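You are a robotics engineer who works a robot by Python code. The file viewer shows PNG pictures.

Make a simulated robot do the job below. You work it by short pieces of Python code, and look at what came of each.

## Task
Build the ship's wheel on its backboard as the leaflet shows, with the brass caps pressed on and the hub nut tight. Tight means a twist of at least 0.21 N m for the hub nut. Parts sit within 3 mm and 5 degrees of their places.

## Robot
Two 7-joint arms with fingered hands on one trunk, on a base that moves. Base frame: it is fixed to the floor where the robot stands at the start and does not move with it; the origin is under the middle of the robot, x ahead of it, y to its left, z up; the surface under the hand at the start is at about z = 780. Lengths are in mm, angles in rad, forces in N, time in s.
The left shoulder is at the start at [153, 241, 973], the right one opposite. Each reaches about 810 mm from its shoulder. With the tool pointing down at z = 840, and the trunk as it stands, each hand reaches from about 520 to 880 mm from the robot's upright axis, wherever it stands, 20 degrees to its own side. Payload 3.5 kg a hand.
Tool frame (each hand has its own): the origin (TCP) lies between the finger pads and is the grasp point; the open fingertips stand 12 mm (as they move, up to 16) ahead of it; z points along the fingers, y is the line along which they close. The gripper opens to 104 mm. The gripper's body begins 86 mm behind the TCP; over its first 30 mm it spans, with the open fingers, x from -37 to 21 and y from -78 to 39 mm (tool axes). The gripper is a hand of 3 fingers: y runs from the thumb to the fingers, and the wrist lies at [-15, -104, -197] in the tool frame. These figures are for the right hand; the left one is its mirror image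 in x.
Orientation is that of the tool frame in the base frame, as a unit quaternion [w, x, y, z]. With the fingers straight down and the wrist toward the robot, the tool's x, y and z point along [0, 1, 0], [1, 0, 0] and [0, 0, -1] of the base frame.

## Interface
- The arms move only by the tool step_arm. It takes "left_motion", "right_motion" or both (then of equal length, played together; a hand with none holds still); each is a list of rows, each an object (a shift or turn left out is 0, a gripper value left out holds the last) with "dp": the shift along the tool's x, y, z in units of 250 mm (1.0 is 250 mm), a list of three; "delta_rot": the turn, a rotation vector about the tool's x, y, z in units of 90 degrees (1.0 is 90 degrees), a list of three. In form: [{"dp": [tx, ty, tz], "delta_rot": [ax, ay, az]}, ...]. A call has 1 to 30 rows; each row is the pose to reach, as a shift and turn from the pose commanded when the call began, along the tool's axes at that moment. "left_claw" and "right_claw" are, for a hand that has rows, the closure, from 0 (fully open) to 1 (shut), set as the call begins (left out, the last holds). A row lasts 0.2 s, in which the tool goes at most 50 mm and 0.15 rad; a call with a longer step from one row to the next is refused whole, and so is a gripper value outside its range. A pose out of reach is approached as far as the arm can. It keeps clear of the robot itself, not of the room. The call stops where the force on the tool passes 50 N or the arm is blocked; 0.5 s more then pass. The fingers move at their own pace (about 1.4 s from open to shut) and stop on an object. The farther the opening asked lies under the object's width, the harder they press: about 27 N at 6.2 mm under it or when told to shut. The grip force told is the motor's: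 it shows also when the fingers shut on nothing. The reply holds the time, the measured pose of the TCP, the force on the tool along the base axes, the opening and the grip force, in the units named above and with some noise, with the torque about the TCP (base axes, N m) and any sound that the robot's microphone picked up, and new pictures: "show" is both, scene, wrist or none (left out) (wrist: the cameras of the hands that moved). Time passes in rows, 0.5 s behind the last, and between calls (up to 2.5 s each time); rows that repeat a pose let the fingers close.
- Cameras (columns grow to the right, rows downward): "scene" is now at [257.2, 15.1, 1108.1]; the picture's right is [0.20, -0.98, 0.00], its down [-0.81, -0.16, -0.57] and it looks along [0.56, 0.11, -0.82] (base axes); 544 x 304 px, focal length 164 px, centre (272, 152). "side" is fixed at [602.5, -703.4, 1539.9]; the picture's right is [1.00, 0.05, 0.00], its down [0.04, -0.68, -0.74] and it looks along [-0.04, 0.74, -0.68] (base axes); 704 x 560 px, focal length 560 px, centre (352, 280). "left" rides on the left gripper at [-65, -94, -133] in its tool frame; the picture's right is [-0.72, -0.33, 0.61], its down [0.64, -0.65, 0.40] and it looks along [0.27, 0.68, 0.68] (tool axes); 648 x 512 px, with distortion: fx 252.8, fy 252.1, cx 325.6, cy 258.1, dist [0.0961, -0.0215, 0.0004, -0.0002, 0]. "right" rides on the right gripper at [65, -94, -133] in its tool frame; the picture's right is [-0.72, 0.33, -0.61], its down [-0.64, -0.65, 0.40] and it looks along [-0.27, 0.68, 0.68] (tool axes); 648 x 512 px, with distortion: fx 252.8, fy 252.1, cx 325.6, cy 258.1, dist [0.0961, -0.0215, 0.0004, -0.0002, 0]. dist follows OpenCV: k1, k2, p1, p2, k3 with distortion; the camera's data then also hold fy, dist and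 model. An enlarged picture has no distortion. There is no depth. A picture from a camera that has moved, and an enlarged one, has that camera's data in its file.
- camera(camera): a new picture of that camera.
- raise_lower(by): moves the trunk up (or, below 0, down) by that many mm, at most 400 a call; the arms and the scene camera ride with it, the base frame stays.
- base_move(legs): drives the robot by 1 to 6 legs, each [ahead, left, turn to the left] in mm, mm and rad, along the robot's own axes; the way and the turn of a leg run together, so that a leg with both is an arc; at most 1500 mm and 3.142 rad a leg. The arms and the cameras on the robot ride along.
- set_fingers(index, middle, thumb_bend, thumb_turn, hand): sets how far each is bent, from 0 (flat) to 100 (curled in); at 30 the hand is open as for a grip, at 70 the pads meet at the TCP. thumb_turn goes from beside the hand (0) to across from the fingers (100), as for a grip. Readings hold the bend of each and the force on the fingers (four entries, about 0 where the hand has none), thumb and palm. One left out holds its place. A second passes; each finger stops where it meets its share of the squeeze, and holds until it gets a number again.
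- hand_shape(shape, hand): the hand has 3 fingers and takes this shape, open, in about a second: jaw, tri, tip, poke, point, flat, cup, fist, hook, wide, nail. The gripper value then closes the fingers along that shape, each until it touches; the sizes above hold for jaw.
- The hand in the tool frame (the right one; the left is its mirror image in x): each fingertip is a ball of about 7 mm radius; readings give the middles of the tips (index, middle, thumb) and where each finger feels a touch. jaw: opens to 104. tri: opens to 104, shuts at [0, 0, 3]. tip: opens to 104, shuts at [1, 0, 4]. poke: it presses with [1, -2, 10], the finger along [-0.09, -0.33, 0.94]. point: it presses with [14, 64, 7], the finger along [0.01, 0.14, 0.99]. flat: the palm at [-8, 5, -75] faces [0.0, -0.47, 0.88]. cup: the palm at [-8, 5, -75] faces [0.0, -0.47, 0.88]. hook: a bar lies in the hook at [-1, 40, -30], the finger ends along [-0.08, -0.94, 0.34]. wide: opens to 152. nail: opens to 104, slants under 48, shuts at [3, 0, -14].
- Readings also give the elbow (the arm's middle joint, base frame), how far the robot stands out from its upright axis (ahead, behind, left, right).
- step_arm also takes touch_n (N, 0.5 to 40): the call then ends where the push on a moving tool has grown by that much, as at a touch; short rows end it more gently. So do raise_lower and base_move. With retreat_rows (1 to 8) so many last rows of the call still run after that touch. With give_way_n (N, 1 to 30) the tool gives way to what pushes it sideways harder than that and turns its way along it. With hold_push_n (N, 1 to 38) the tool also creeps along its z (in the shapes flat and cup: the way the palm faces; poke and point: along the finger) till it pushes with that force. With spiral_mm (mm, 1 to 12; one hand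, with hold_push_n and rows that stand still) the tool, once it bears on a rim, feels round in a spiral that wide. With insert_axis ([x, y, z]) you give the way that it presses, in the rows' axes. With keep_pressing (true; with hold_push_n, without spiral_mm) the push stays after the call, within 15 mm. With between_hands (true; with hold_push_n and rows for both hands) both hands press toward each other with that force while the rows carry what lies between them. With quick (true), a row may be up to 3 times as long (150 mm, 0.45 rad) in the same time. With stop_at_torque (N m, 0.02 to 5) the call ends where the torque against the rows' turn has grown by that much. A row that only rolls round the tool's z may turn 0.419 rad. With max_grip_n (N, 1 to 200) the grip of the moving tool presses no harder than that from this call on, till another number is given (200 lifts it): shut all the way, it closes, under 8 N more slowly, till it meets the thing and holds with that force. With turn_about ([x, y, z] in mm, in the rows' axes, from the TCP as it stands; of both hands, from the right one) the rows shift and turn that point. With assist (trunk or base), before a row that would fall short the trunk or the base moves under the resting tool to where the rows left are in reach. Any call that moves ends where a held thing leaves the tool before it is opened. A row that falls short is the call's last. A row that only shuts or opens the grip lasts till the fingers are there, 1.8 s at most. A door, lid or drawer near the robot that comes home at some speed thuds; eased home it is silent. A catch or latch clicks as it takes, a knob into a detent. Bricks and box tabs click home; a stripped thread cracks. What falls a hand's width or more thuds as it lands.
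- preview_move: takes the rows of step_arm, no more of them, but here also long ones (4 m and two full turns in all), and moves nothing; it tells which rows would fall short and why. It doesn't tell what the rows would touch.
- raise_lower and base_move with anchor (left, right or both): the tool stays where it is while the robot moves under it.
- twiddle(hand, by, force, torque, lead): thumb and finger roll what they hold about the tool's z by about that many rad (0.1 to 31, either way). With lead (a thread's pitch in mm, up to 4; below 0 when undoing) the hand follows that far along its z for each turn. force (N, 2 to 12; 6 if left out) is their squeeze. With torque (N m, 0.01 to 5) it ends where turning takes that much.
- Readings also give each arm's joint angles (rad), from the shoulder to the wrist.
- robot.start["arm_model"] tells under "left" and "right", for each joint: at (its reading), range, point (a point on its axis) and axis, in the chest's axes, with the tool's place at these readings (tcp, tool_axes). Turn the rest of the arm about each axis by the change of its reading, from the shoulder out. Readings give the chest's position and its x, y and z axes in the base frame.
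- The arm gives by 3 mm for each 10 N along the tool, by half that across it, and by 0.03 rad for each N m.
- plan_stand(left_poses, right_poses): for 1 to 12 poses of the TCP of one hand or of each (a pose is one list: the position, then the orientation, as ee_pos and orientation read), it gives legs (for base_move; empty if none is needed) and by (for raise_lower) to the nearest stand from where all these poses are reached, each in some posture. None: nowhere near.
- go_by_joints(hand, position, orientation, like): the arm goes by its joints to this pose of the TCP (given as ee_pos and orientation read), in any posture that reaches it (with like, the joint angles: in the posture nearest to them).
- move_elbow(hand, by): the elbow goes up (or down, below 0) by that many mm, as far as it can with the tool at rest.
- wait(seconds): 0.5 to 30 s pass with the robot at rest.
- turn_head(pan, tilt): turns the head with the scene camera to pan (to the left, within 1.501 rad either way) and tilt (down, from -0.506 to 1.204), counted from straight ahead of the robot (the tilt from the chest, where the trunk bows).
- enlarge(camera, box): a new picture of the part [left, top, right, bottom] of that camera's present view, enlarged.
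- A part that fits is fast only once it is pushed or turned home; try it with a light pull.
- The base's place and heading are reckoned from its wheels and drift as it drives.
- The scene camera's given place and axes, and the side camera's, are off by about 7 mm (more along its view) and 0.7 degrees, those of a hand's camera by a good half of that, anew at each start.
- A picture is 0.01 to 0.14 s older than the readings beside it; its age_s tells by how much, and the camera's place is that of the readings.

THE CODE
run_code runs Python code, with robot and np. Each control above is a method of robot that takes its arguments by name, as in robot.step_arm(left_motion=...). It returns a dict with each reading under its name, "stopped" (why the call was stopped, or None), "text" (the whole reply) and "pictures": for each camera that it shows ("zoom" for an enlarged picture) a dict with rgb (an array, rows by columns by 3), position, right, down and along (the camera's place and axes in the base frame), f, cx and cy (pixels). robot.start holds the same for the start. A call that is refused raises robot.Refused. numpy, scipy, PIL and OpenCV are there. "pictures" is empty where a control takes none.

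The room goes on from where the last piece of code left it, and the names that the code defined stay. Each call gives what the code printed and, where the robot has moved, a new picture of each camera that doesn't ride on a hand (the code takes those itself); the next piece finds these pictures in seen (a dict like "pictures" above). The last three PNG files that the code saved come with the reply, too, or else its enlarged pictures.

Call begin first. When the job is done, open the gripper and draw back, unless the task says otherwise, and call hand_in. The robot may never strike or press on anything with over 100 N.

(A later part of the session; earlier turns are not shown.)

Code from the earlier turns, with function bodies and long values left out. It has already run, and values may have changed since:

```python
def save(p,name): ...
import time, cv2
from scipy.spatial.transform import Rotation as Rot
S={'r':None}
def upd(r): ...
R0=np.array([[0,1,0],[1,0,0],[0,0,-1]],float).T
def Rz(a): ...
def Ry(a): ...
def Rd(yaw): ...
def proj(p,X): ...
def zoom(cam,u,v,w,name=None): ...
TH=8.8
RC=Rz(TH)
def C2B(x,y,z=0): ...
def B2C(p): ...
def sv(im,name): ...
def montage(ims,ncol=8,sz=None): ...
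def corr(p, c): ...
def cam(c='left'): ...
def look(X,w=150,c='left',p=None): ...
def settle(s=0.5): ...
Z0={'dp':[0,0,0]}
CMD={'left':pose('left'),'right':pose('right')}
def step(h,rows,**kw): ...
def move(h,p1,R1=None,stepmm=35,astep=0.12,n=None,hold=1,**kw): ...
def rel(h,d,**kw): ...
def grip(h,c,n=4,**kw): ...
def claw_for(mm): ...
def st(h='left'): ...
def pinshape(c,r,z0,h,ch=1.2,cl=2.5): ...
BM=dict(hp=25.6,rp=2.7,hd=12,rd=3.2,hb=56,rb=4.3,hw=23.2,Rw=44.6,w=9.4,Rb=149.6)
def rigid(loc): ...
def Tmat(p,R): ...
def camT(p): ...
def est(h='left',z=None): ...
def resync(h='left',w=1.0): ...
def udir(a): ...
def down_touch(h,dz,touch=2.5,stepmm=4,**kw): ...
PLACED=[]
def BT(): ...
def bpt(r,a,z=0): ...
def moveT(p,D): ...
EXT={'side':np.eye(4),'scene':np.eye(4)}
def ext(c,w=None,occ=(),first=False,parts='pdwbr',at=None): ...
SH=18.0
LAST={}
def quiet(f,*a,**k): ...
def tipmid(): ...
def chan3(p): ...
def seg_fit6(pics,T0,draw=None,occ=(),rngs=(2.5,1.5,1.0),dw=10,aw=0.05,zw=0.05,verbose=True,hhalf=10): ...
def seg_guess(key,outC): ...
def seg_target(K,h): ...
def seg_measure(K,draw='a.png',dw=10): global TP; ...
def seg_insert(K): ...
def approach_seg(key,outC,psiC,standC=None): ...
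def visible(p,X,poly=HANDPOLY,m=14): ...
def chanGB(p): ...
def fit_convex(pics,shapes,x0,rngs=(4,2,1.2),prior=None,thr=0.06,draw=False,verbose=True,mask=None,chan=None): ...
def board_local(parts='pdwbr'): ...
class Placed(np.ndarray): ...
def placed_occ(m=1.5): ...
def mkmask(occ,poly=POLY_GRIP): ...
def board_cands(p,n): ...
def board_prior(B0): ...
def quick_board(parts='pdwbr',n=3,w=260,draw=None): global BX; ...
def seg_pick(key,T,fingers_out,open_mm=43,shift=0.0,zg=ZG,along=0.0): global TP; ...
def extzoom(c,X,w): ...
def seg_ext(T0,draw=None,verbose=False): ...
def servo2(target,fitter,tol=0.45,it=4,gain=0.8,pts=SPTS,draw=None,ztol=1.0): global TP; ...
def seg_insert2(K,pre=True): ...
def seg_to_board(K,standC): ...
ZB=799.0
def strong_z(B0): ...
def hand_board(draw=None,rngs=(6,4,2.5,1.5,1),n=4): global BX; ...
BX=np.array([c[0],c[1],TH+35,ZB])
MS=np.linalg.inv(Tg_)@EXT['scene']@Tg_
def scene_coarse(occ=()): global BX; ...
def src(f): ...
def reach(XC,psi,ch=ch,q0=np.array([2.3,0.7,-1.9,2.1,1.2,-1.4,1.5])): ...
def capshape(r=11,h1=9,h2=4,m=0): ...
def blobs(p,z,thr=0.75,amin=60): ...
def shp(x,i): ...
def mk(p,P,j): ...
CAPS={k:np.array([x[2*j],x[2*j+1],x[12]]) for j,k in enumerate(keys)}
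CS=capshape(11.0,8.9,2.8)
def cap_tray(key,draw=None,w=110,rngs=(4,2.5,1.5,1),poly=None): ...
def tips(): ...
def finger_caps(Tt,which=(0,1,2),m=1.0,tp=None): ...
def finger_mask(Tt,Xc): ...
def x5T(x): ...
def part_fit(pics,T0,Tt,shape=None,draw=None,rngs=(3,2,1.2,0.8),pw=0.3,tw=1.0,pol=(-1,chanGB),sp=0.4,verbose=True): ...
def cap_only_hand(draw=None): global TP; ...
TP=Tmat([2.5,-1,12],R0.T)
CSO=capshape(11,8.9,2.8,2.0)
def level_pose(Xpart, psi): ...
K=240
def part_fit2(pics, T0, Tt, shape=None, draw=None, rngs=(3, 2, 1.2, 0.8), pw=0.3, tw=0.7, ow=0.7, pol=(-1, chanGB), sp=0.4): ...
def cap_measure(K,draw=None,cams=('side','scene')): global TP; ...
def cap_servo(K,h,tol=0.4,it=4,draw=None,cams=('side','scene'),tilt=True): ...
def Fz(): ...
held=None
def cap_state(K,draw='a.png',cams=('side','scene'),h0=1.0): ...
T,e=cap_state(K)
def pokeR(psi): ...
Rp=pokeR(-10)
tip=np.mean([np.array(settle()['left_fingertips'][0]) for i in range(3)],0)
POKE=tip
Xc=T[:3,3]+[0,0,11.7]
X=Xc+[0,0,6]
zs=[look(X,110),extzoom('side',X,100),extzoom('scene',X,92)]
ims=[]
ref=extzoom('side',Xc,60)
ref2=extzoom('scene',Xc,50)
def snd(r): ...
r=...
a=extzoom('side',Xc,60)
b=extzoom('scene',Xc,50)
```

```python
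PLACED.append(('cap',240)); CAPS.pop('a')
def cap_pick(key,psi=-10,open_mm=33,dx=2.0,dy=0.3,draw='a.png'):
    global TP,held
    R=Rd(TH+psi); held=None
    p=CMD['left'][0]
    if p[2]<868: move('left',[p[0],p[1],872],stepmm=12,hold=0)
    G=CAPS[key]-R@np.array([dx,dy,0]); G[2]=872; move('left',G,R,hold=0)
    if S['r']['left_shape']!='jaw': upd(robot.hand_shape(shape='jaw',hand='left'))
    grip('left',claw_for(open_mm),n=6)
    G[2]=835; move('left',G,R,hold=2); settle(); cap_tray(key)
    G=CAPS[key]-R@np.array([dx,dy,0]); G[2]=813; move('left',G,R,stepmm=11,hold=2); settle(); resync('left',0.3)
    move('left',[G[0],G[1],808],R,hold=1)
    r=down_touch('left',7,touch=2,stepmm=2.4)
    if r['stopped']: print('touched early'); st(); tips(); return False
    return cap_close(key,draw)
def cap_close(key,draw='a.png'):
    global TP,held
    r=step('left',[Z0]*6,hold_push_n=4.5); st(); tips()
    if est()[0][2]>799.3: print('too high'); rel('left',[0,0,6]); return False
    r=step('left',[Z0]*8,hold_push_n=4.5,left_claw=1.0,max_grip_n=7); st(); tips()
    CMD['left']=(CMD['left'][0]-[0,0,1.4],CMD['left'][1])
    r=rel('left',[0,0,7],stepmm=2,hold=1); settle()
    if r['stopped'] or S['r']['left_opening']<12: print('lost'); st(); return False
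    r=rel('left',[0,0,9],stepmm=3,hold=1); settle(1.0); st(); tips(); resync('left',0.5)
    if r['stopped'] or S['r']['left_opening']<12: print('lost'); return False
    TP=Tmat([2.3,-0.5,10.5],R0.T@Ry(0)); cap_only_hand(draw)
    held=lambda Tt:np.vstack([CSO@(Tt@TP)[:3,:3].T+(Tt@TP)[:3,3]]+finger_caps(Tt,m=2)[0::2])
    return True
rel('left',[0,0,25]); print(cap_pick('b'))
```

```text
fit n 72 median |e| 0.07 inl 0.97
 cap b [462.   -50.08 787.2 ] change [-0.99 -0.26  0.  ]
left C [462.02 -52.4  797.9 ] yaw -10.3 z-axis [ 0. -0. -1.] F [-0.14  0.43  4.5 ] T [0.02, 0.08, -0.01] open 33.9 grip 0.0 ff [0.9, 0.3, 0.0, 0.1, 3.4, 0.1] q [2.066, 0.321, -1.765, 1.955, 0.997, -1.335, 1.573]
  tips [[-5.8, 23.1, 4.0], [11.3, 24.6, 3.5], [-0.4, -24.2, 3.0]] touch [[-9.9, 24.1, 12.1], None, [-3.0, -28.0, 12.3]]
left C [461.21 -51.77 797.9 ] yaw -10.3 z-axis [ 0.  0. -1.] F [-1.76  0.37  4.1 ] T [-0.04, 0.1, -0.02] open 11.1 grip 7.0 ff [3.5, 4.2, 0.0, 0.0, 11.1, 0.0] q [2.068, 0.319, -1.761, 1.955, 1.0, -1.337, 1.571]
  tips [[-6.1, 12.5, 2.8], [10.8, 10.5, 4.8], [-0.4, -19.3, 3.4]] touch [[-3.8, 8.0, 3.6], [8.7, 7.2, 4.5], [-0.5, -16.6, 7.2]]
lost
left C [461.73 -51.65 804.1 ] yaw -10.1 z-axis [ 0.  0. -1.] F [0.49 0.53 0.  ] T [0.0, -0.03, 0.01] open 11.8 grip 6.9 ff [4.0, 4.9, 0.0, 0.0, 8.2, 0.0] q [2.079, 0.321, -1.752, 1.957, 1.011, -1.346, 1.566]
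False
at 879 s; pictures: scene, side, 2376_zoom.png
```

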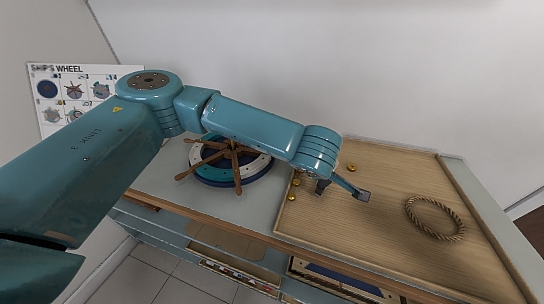

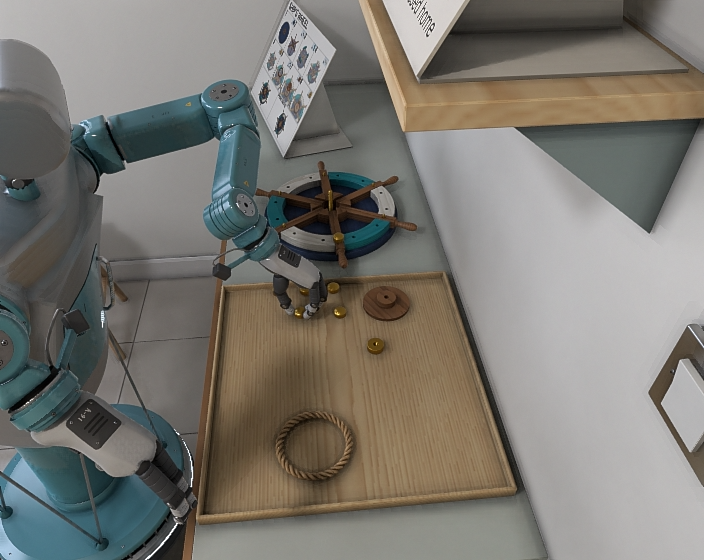

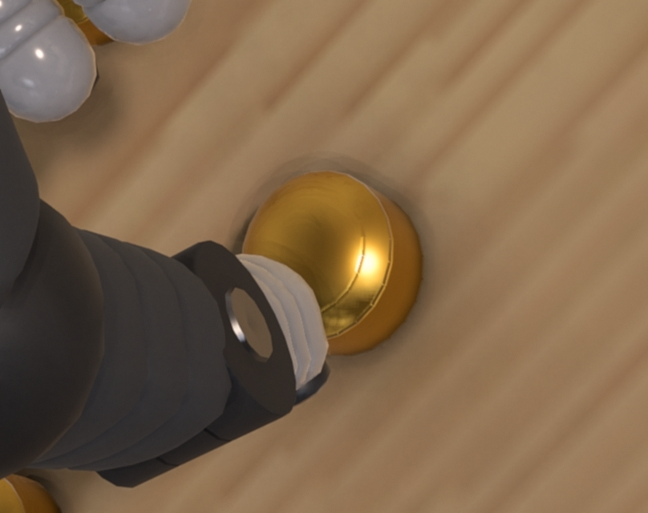

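```python
settle(1.0); st(); tips()
TP=Tmat([2.3,-3,10.5],R0.T); z=cap_only_hand('a.png')
save(extzoom('side',est()[0],90),'b.png')
```

```text
left C [461.64 -51.63 803.9 ] yaw -10.1 z-axis [ 0.  0. -1.] F [ 0.08 -0.11  0.4 ] T [-0.07, -0.03, -0.03] open 11.8 grip 7.1 ff [4.0, 4.5, 0.0, 0.0, 8.1, 0.1] q [2.077, 0.321, -1.752, 1.957, 1.011, -1.346, 1.566]
  tips [[-6.1, 12.5, 2.8], [10.9, 11.3, 4.6], [1.3, -19.3, 4.7]] touch [[-3.8, 8.0, 2.9], [9.1, 7.8, 4.3], [0.9, -13.3, 2.5]]
fit n 92 median |e| 0.07 inl 0.99
  part [458.84 -49.84 793.97] tilt C [-1.02  0.1 ] sd [0.38 0.22 0.45 0.43 0.47]
  TP [ 1.86 -3.09 10.46] [-0.04 -0.89]
at 880 s; pictures: scene, side, a.png, b.png
```

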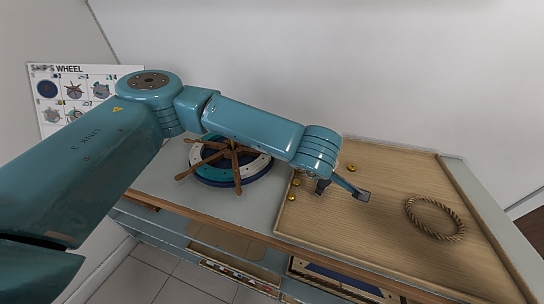

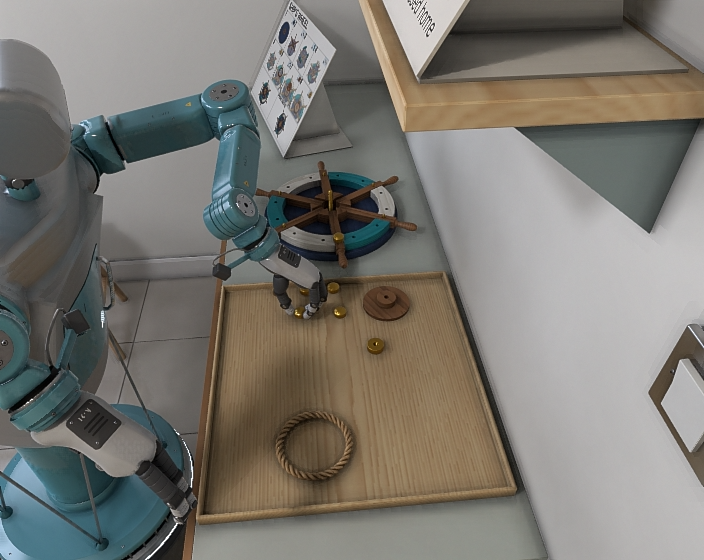

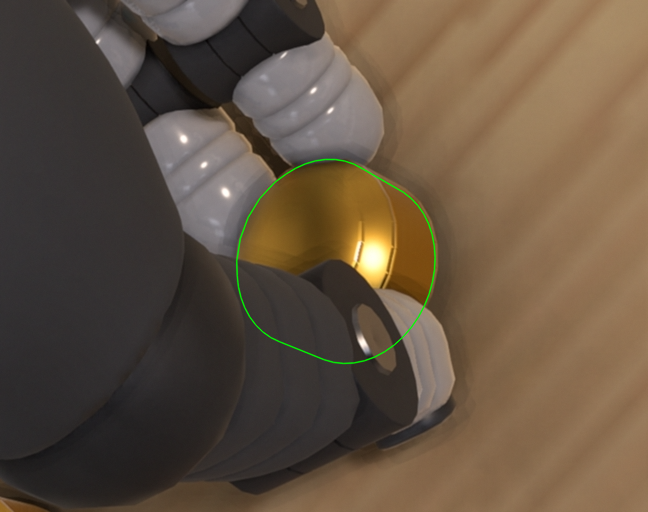

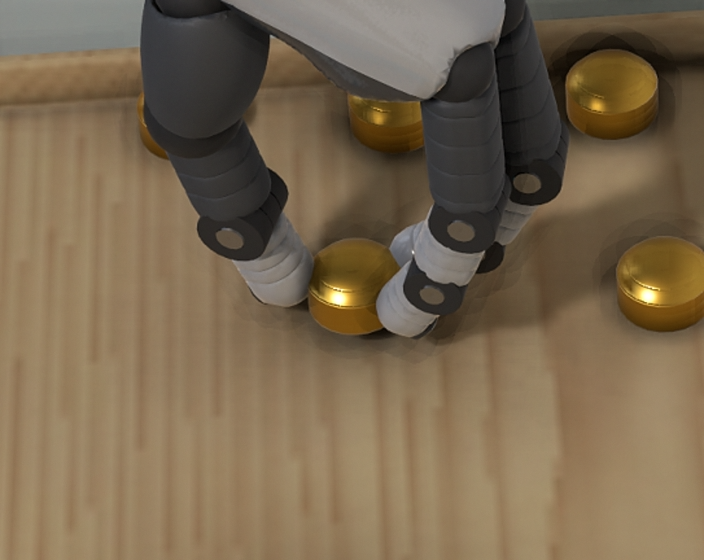

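```python
heldcap=lambda Tt:np.vstack([CSO@(Tt@TP)[:3,:3].T+(Tt@TP)[:3,3]]+finger_caps(Tt,m=2)[0::2])
def holding(): f=S['r']['left_finger forces']; return f[4]>1.5 and f[0]+f[1]>1.5
def level_pose(Xpart,psi,fr=1.0):
    R=Rd(TH+psi); n=R@TP[:3,2]; ax=np.cross(n,[0,0,1.]); s=np.linalg.norm(ax)
    R=Rot.from_rotvec(ax/max(s,1e-9)*np.arcsin(s)*fr).as_matrix()@R
    return Xpart-R@TP[:3,3],R
def cap_carry(K,psi,via=None,zc=858):
    global held
    held=heldcap; p=CMD['left'][0]
    move('left',[p[0],p[1],p[2]+12],stepmm=4,hold=0); move('left',[p[0],p[1],zc],stepmm=10,hold=0)
    p_,R_=level_pose(bpt(125,BX[2]+K,SH+16),psi,0.5)
    for v in via or []:
        r=move('left',C2B(v[0],v[1],zc),R_,stepmm=20,hold=0)
        if r['stopped']: return False
    r=move('left',[p_[0],p_[1],zc],R_,stepmm=20)
    if r['stopped'] or not holding(): print('problem'); return False
    move('left',p_,R_,stepmm=6); settle(); st(); tips(); print('elbow',B2C(S['r']['left_elbow']))
    return True
K=300
if cap_carry(K,-10): cap_measure(K,'a.png')
```

```text
left C [646.77 208.2  841.8 ] yaw -9.8 z-axis [-0.01 -0.   -1.  ] F [-0.37 -0.45 -1.  ] T [-0.01, 0.02, -0.02] open 10.2 grip 7.2 ff [4.5, 4.1, 0.0, 0.0, 7.8, 0.0] q [2.023, 0.707, -1.655, 1.267, 1.391, -1.0, 0.459]
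  tips [[-5.5, 11.1, 3.9], [11.1, 10.9, 4.3], [-0.2, -18.8, 3.4]] touch [[-3.9, 7.2, 3.0], [8.2, 6.9, 2.9], [1.2, -13.3, 3.5]]
elbow [ 296.32  362.33 1034.6 ]
  cap off pin [ 1.09  2.43 13.7 ] tilt [1.3 2.7] sd [0.14 0.18 0.14] hoff [-3.2  -1.56  3.11]
at 888 s; pictures: scene, side, a.png
```

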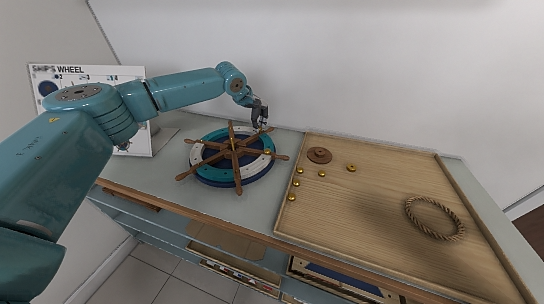

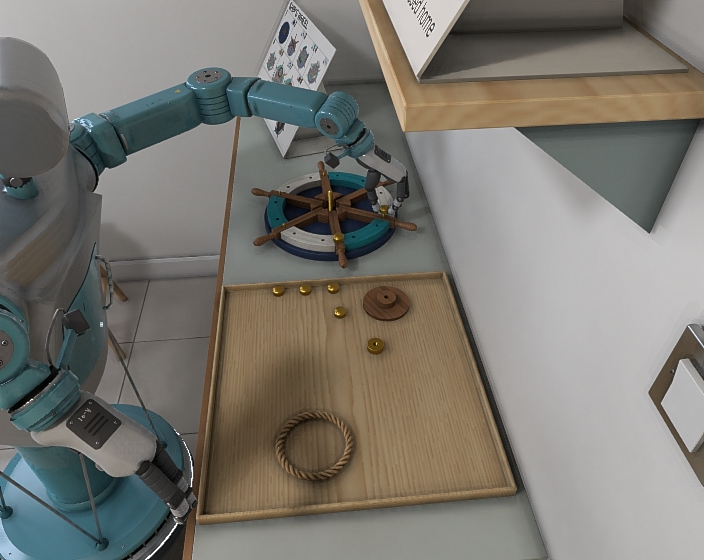

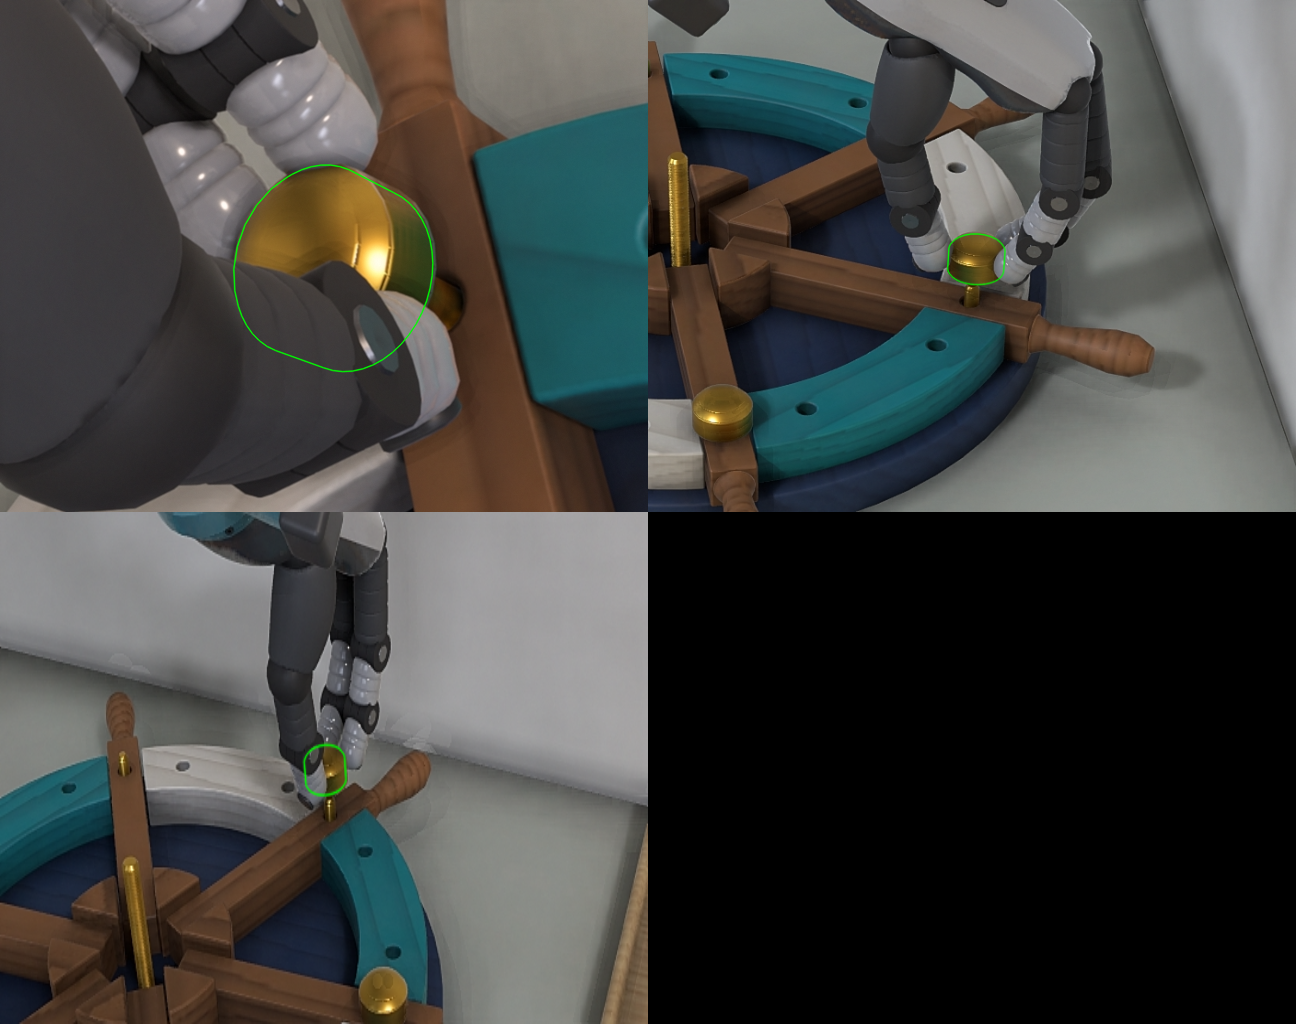

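```python
Tt=Tmat(*est()); a=ext('side',occ=[held(Tt)]); b=ext('scene',occ=[held(Tt)])
ims=[a['dbg'],b['dbg']]
for c in ('side','scene'):
    z=extzoom(c,bpt(125,BX[2]+K,30),60 if c=='side' else 46); im=z['rgb'].copy()
    for Pt in (pinshape(bpt(125,BX[2]+K),BM['rp'],BX[3]+18,BM['hp']-18), CS@(Tt@TP)[:3,:3].T+(Tt@TP)[:3,3]):
        h=cv2.convexHull((proj(z,Pt)-0.5).astype(np.float32))[:,0]; cv2.polylines(im,[(h*16).astype(np.int32)],True,(0,255,0),1,cv2.LINE_AA,4)
    ims.append(cv2.resize(im,(648,512)))
sv(montage(ims,2),'a.png'); print(BM, BX)
```

```text
fit n 324 median |e| 0.20 inl 0.76
  side corr [-0.03  0.61 -0.52] 0.01 [-0.   -0.04]
fit n 303 median |e| 0.00 inl 0.83
  scene corr [ 0.   -0.02  0.01] -0.03 [0. 0.]
{'hp': 25.6, 'rp': 2.7, 'hd': 12, 'rd': 3.2, 'hb': 56, 'rb': 4.3, 'hw': 23.2, 'Rw': 44.6, 'w': 9.4, 'Rb': 149.6} [484.87 339.65  43.86 798.46]
at 888 s; pictures: a.png
```

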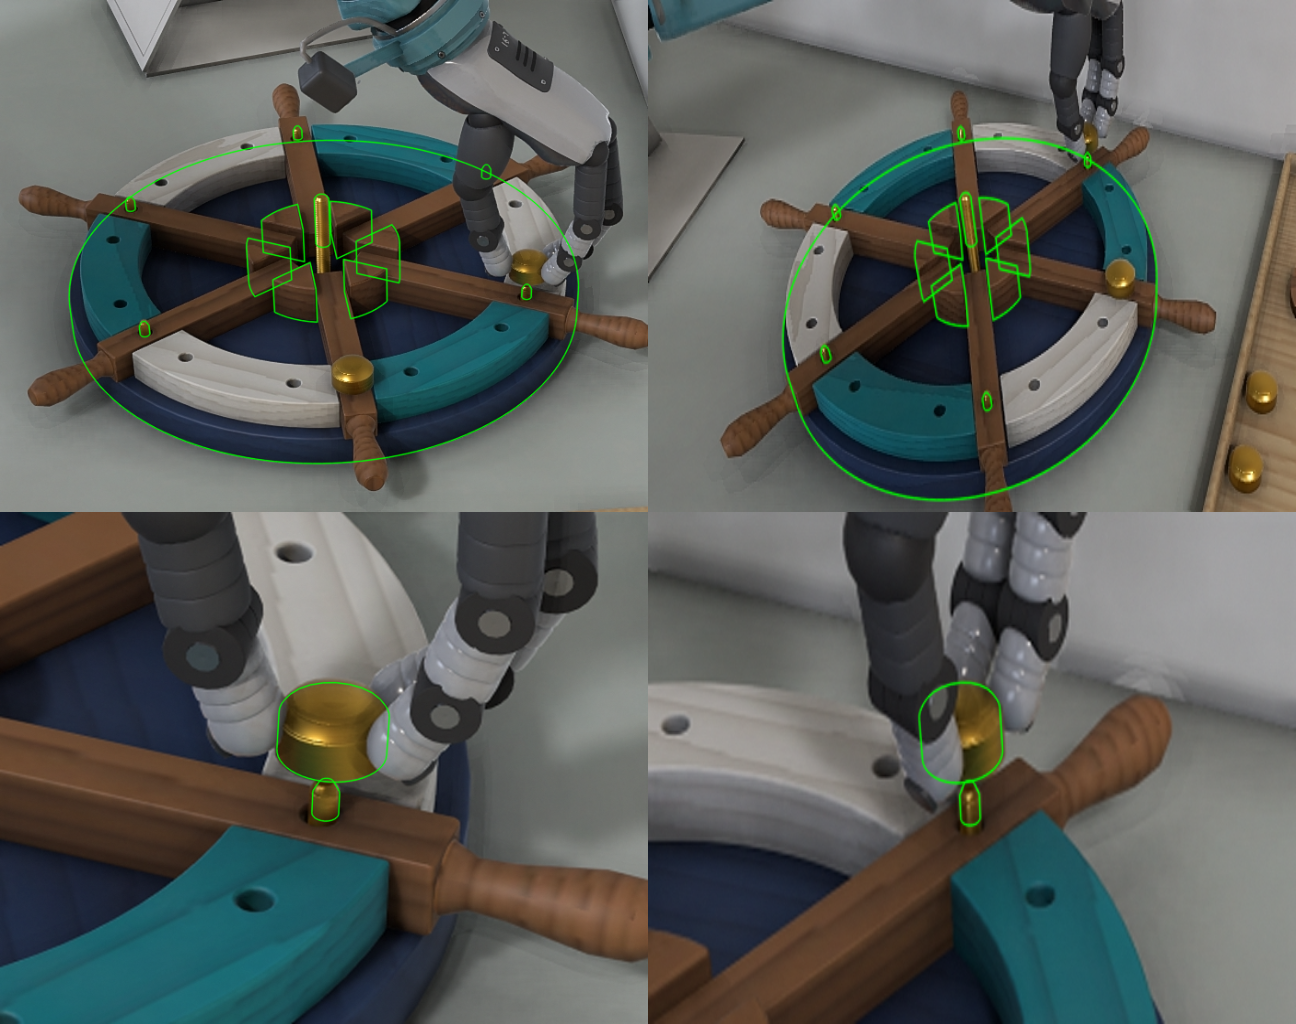

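```python
def cap_lower(K,cams=('side','scene')):
    for i in range(6):
        r=rel('left',[0,0,-1.5],hold=1); settle(); Tt,T,e=cap_measure(K,'a.png',cams); F=B2C(S['r']['left_mean force']); print('   F',F,S['r']['left_finger forces'])
        if F[2]>1.8 or e[2]<3.6: break
        if e[2]>7.4 and np.hypot(*e[:2])>0.6: move('left',CMD['left'][0]-[e[0]*0.6,e[1]*0.6,0],hold=1)
    return e
def cap_release(K):
    global held
    rel('left',[0,0,0.5],hold=0); grip('left',claw_for(34),n=5); rel('left',[0,0,15],stepmm=5,hold=0); rel('left',[0,0,22]); settle(); held=None
    return cap_state(K)
def cap_press(K,psi,f=13):
    upd(robot.hand_shape(shape='poke',hand='left')); Rp=pokeR(psi)
    Xc=bpt(125,BX[2]+K,SH+12.2)+RC@POFF
    move('left',Xc+[0,0,7+10]-Rp@POKE,Rp,stepmm=10,hold=2); settle(); resync('left',0.5); move('left',Xc+[0,0,7+6]-Rp@POKE,Rp,hold=2)
    r=down_touch('left',10,touch=2,stepmm=2); snap=False
    for ff in (6,f,f+5):
        r=step('left',[Z0]*8,hold_push_n=ff); snd(r); snap|='snap' in r['text']
        print(ff,'tip-cap',B2C(est()[0]+est()[1]@np.array(r['left_fingertips'][0])-Xc),'F',B2C(r['left_mean force']),r.get('left_touch'))
        if snap and ff>=f: break
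    quiet(rel,'left',[0,0,16],stepmm=4); settle(); resync('left'); rel('left',[0,0,25]); settle()
    print('snap',snap); return snap
POFF=np.zeros(3)
ok=cap_servo(K,10.0,draw='a.png',tilt=False,tol=0.45); print(ok)
if ok:
    e=cap_lower(K)
    if e[2]<5.5 and np.hypot(*e[:2])<1.5:
        T,e=cap_release(K)
        if e[2]<2.5 and np.hypot(*e[:2])<1.5 and cap_press(K,-10): PLACED.append(('cap',K)); CAPS.pop('b'); cap_state(K)
```

```text
cap off pin [ 1.09  2.25 13.72] tilt [0.84 3.01] sd [0.12 0.15 0.11] hoff [-2.53 -1.34  2.37]
  cap off pin [0.03 0.64 9.65] tilt [-3.33  5.29] sd [0.15 0.18 0.14] hoff [-0.35 -1.89  0.58]
  cap off pin [ 0.51 -0.14 10.61] tilt [-2.67  5.51] sd [0.12 0.18 0.14] hoff [-1.88 -2.63  2.17]
  cap off pin [ 0.56  0.21 10.  ] tilt [-2.66  6.3 ] sd [0.13 0.2  0.16] hoff [-0.93 -1.78  2.24]
  cap off pin [-0.1  -0.17  9.67] tilt [0.06 3.79] sd [0.11 0.15 0.12] hoff [-2.16 -2.56  3.44]
True
  cap off pin [-0.05 -0.02  7.73] tilt [0.39 2.8 ] sd [0.11 0.19 0.15] hoff [-1.62 -2.3   2.97]
   F [ 0.47  0.1  -0.38] [3.9, 4.7, 0.0, 0.0, 8.2, 0.0]
  cap off pin [0.04 0.04 6.5 ] tilt [0.53 2.13] sd [0.12 0.21 0.16] hoff [-2.18 -2.56  2.69]
   F [-0.41 -0.08 -0.12] [3.8, 4.6, 0.0, 0.0, 8.3, 0.0]
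  cap off pin [-0.09  0.57  5.38] tilt [ 0.14 -1.21] sd [0.11 0.21 0.16] hoff [-0.45 -1.73  1.62]
   F [0.3  0.51 0.7 ] [3.8, 4.8, 0.0, 0.1, 8.4, 0.0]
  cap off pin [-0.13  0.68  3.04] tilt [0.53 0.88] sd [0.11 0.21 0.15] hoff [-2.25 -2.36  2.73]
   F [-0.22  0.73  0.03] [3.6, 5.0, 0.0, 0.0, 8.5, 0.0]
  cap 300 off seat [-0.84  0.45 -0.36] tilt [0.79 0.62] sd [0.08 0.13 0.1  0.19 0.23] hoff [-1.99 -1.41  3.57]
STOPPED: stopped in row 5 (left hand): the force on the tool changed by as much as was asked; the commanded pose now lies on the row's line, as far along as the tool got
6 tip-cap [-6.01 -0.62  8.02] F [3.35 0.25 5.04] [[-0.9, -3.6, 7.8], None, None]
  SOUND ['heard: snap']
13 tip-cap [-10.82  -1.42  -0.67] F [-9.72  1.69  9.84] [[-3.0, -0.6, 5.6], None, None]
snap True
  cap 300 off seat [ 4.75  1.2  -2.77] tilt [-3.1   6.82] sd [0.24 0.22 0.19 0.35 0.39] hoff [-10.84  -2.43  11.85]
at 914 s; pictures: scene, side, a.png
```

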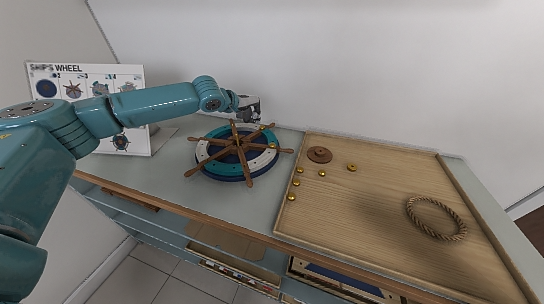

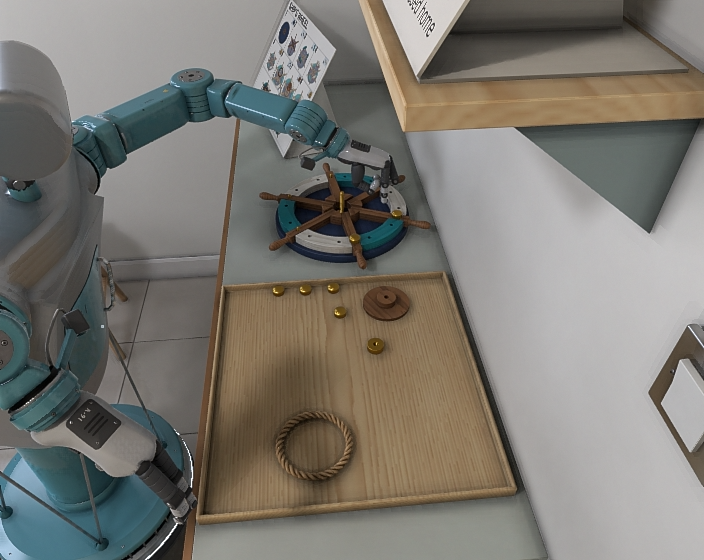

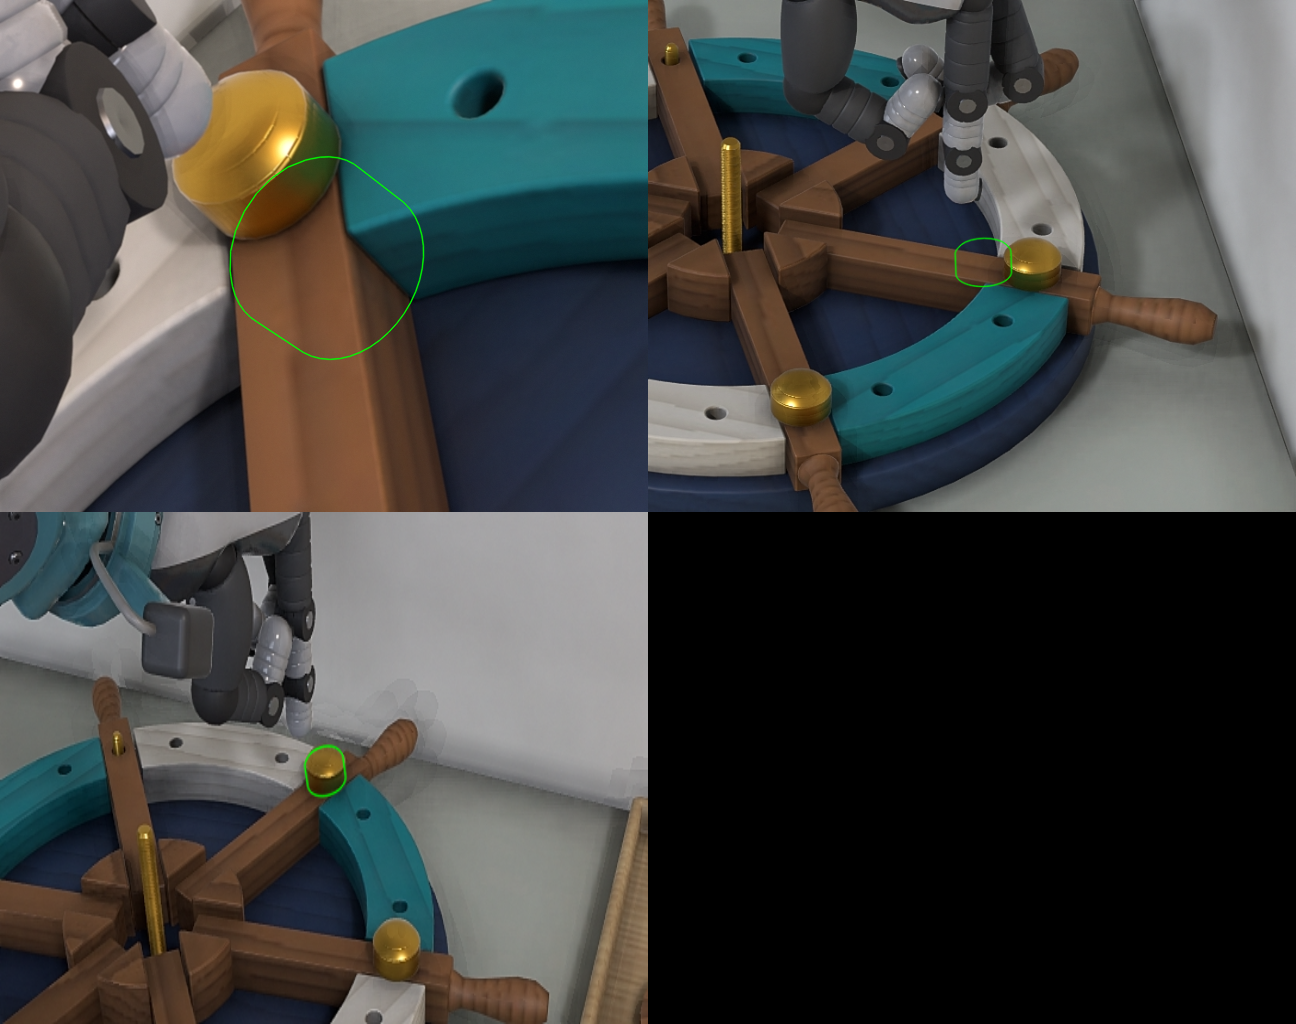

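```python
BX_home=BX.copy()
rel('left',[0,0,30]); upd(robot.hand_shape(shape='jaw',hand='left')); grip('left',claw_for(34),n=5)
move('left',C2B(560,100,900),Rd(TH-10)); settle(); st()
p=cam(); save(p,'b.png')
BX=BX_home+np.r_[C2B(22,-10)[:2],5,0]; BX[3]=ZB
hand_board('a.png',rngs=(12,10,8,6,4,2.5,1.5,1)); print(B2C([*(BX-BX_home)[:2],0]),BX[2]-BX_home[2])
```

```text
left C [559.79 100.65 899.1 ] yaw -9.8 z-axis [ 0. -0. -1.] F [ 0.07 -0.21 -0.1 ] T [0.01, 0.0, -0.02] open 34.6 grip 0.1 ff [0.1, 0.0, 0.0, 0.0, 0.0, 0.1] q [2.176, 0.689, -1.625, 1.731, 1.279, -1.239, 0.937]
fit n 179 median |e| 0.23 inl 0.71
 board [555.54 252.87 799.  ] a 38.99 change [2.41 1.39 0.  ] -1.07
[24.41 -8.61  0.  ] 3.9273426497890966
at 920 s; pictures: scene, side, b.png, a.png
```

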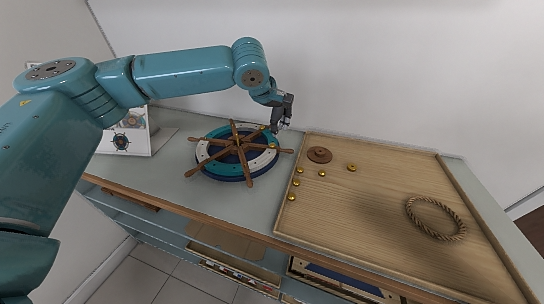

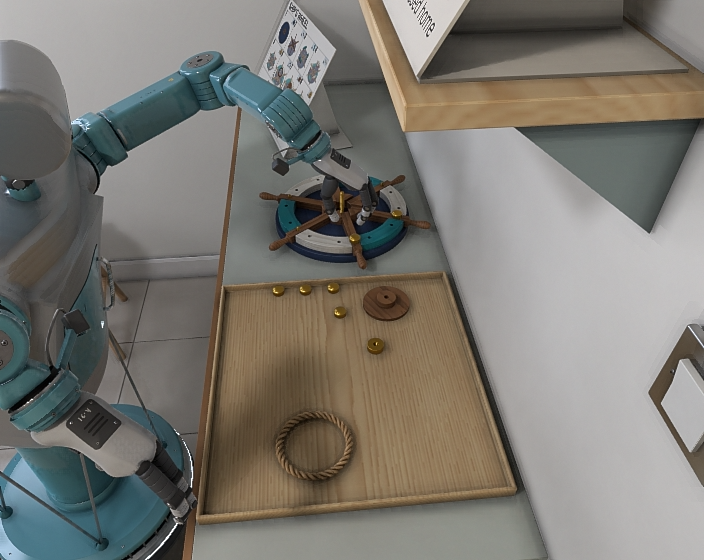

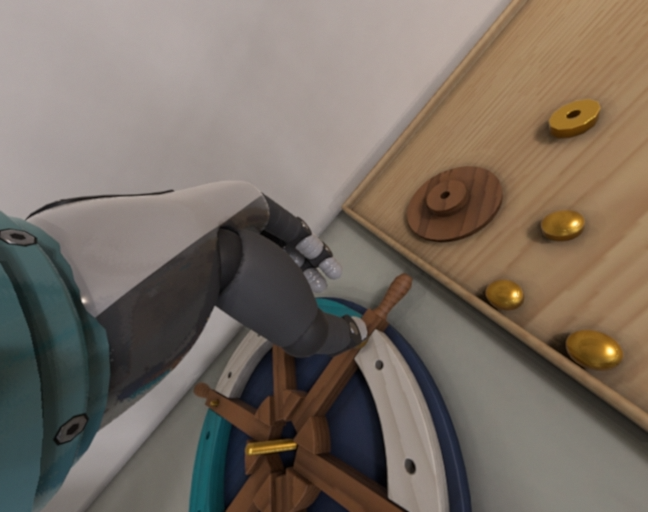

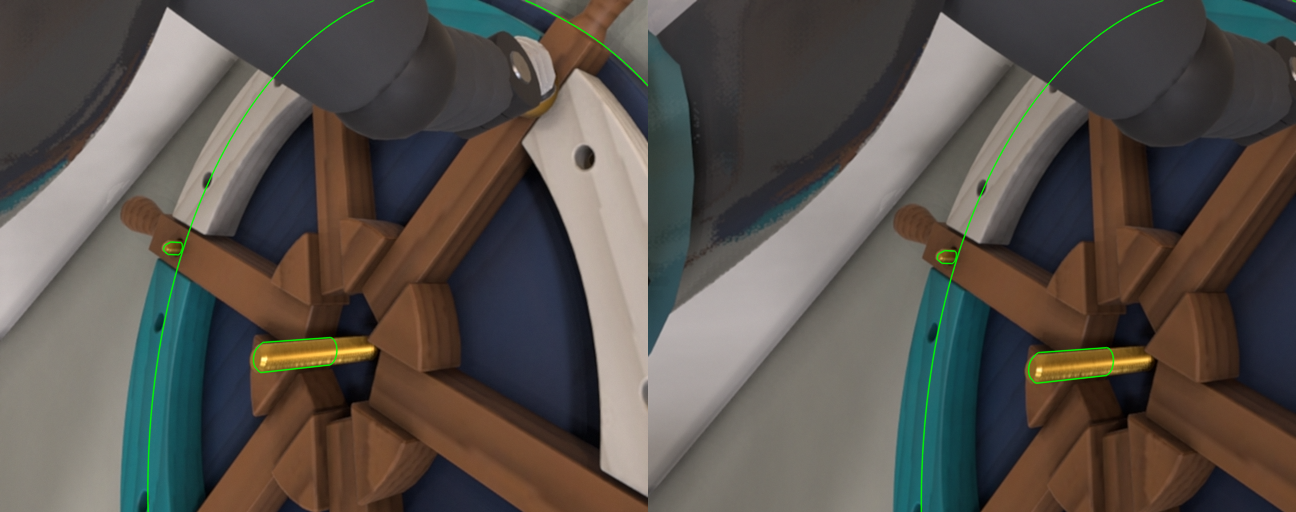

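```python
_bl=board_local
def board_local(parts='pdwbr'):
    o=_bl(parts)
    if 'p' in parts:
        for k,a in PLACED:
            if k=='cap': o.append((CS+np.r_[125*udir(a)[:2],SH],(-1,chanGB),1.0))
    return o
def ext_coarse(c,occ=()):
    # shift the camera so that the rim fits, wide search
    w={'side':190,'scene':165}[c]
    p=moveT(robot.camera(camera=c)['pictures'][c],EXT[c]); u,v=proj(p,bpt(0,0,15))[0]
    z=moveT(corr(zoom(c,u,v,w),np.zeros(6)),EXT[c]); m=mkmask(list(occ)+placed_occ(),None)
    x,_=fit_convex([z],rigid(board_local('r')),BX,rngs=(25,15,10,5),thr=0.04,mask=m,prior=lambda y:np.r_[(y[2]-BX[2])*3,(y[3]-BX[3])*10],verbose=False)
    x,ims=fit_convex([z],rigid(board_local('pbr')),x,rngs=(12,10,8,6,4,2.5),thr=0.04,mask=m,prior=lambda y:np.r_[(y[3]-BX[3])*3],draw=True)
    EXT[c]=BT()@np.linalg.inv(Tmat([x[0],x[1],x[3]],Rz(x[2])))@EXT[c]; print(c,x-BX); return ims[0]
move('left',C2B(540,0,900),Rd(TH-10)); settle()
i1=ext_coarse('side'); i2=ext_coarse('scene')
a=ext('side',first=True); b=ext('scene',first=True)
sv(montage([i1,i2,a['dbg'],b['dbg']],2),'a.png')
```

```text
fit n 324 median |e| 0.22 inl 0.80
side [-4.09 -3.1   0.51 -3.02]
fit n 153 median |e| 1.04 inl 0.32
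scene [ 17.89  28.38   6.35 -57.1 ]
fit n 360 median |e| 0.17 inl 0.84
  side corr [ 0.12  0.71 -0.28] -0.06 [-0.2   0.02]
fit n 180 median |e| 0.46 inl 0.56
  scene corr [ 12.68   5.43 -11.91] 4.85 [-4.14 -0.31]
at 921 s; pictures: scene, side, a.png
```

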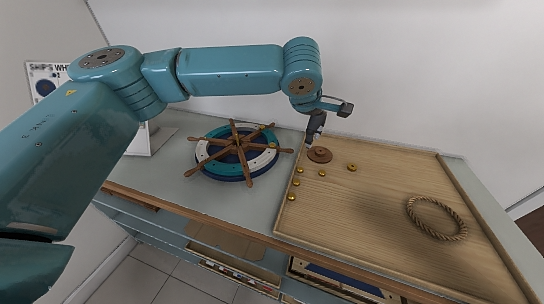

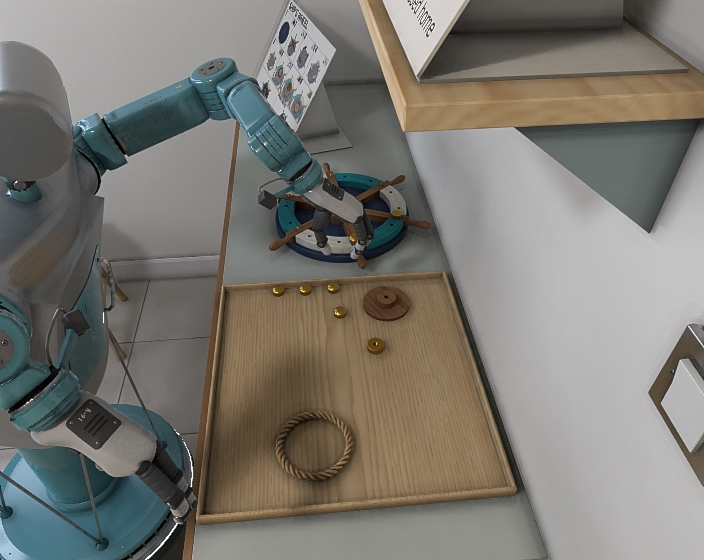

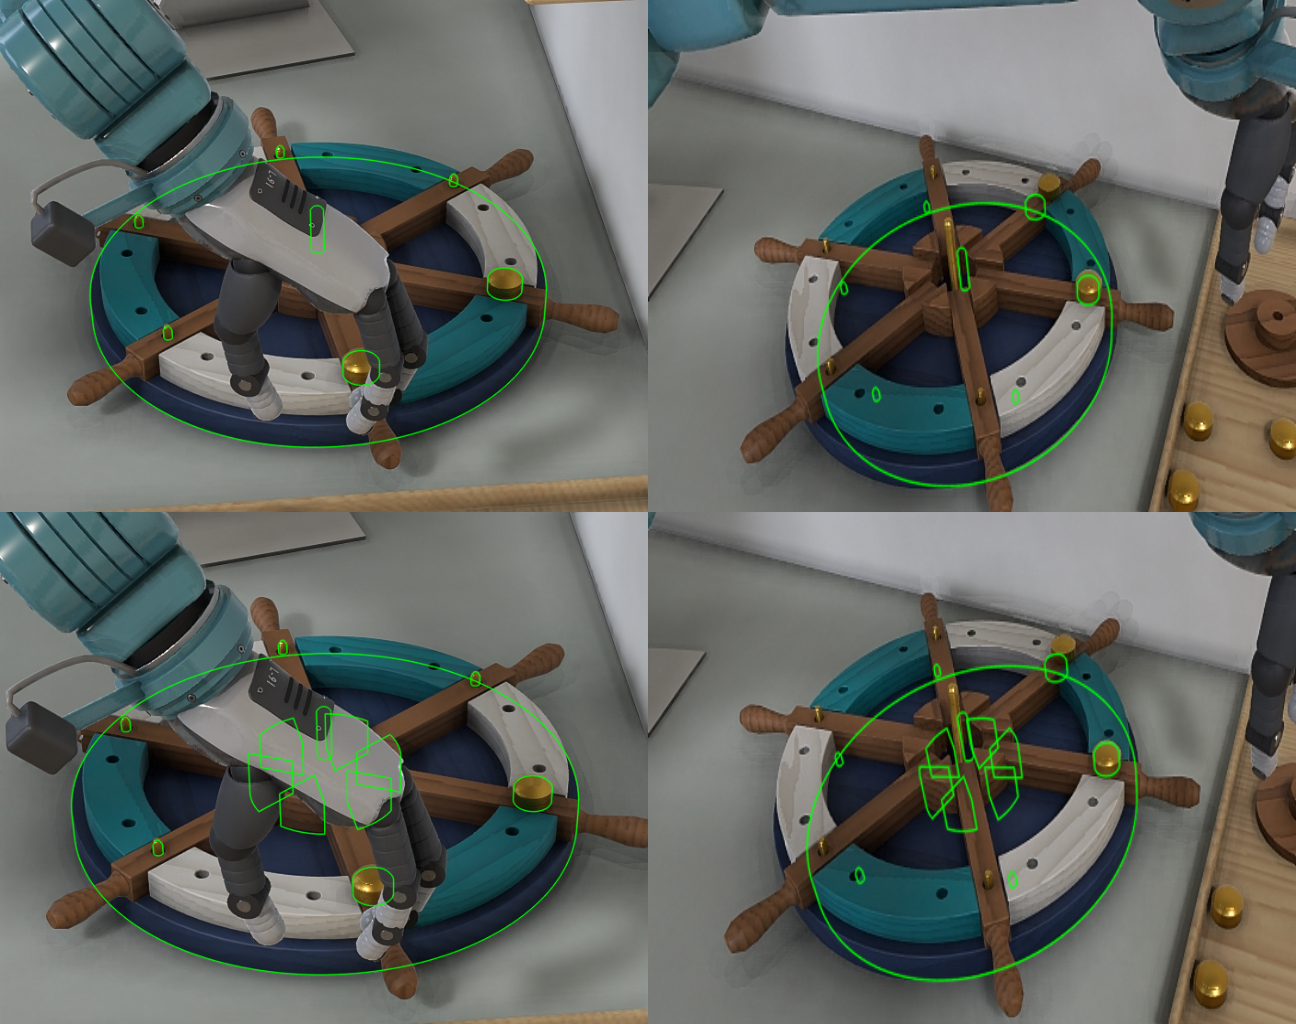

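```python
def scene_reset():
    Tg_=camT(robot.camera(camera='scene')['pictures']['scene']); EXT['scene']=Tg_@MS@np.linalg.inv(Tg_)
move('left',C2B(540,-60,880),Rd(TH-10)); settle()
scene_reset()
b=ext('scene',first=True); b=ext('scene',first=True); a=ext('side',first=True)
sv(montage([a['dbg'],b['dbg']],2),'a.png')
```

```text
fit n 352 median |e| 0.03 inl 0.73
  scene corr [-0.23 -1.21  0.56] 0.4 [ 0.1  -0.01]
fit n 352 median |e| 0.02 inl 0.75
  scene corr [-0.    0.01  0.04] -0.03 [0.01 0.03]
fit n 343 median |e| 0.19 inl 0.83
  side corr [ 0.45  1.3  -1.45] -0.04 [0.13 0.18]
at 923 s; pictures: scene, side, a.png
```

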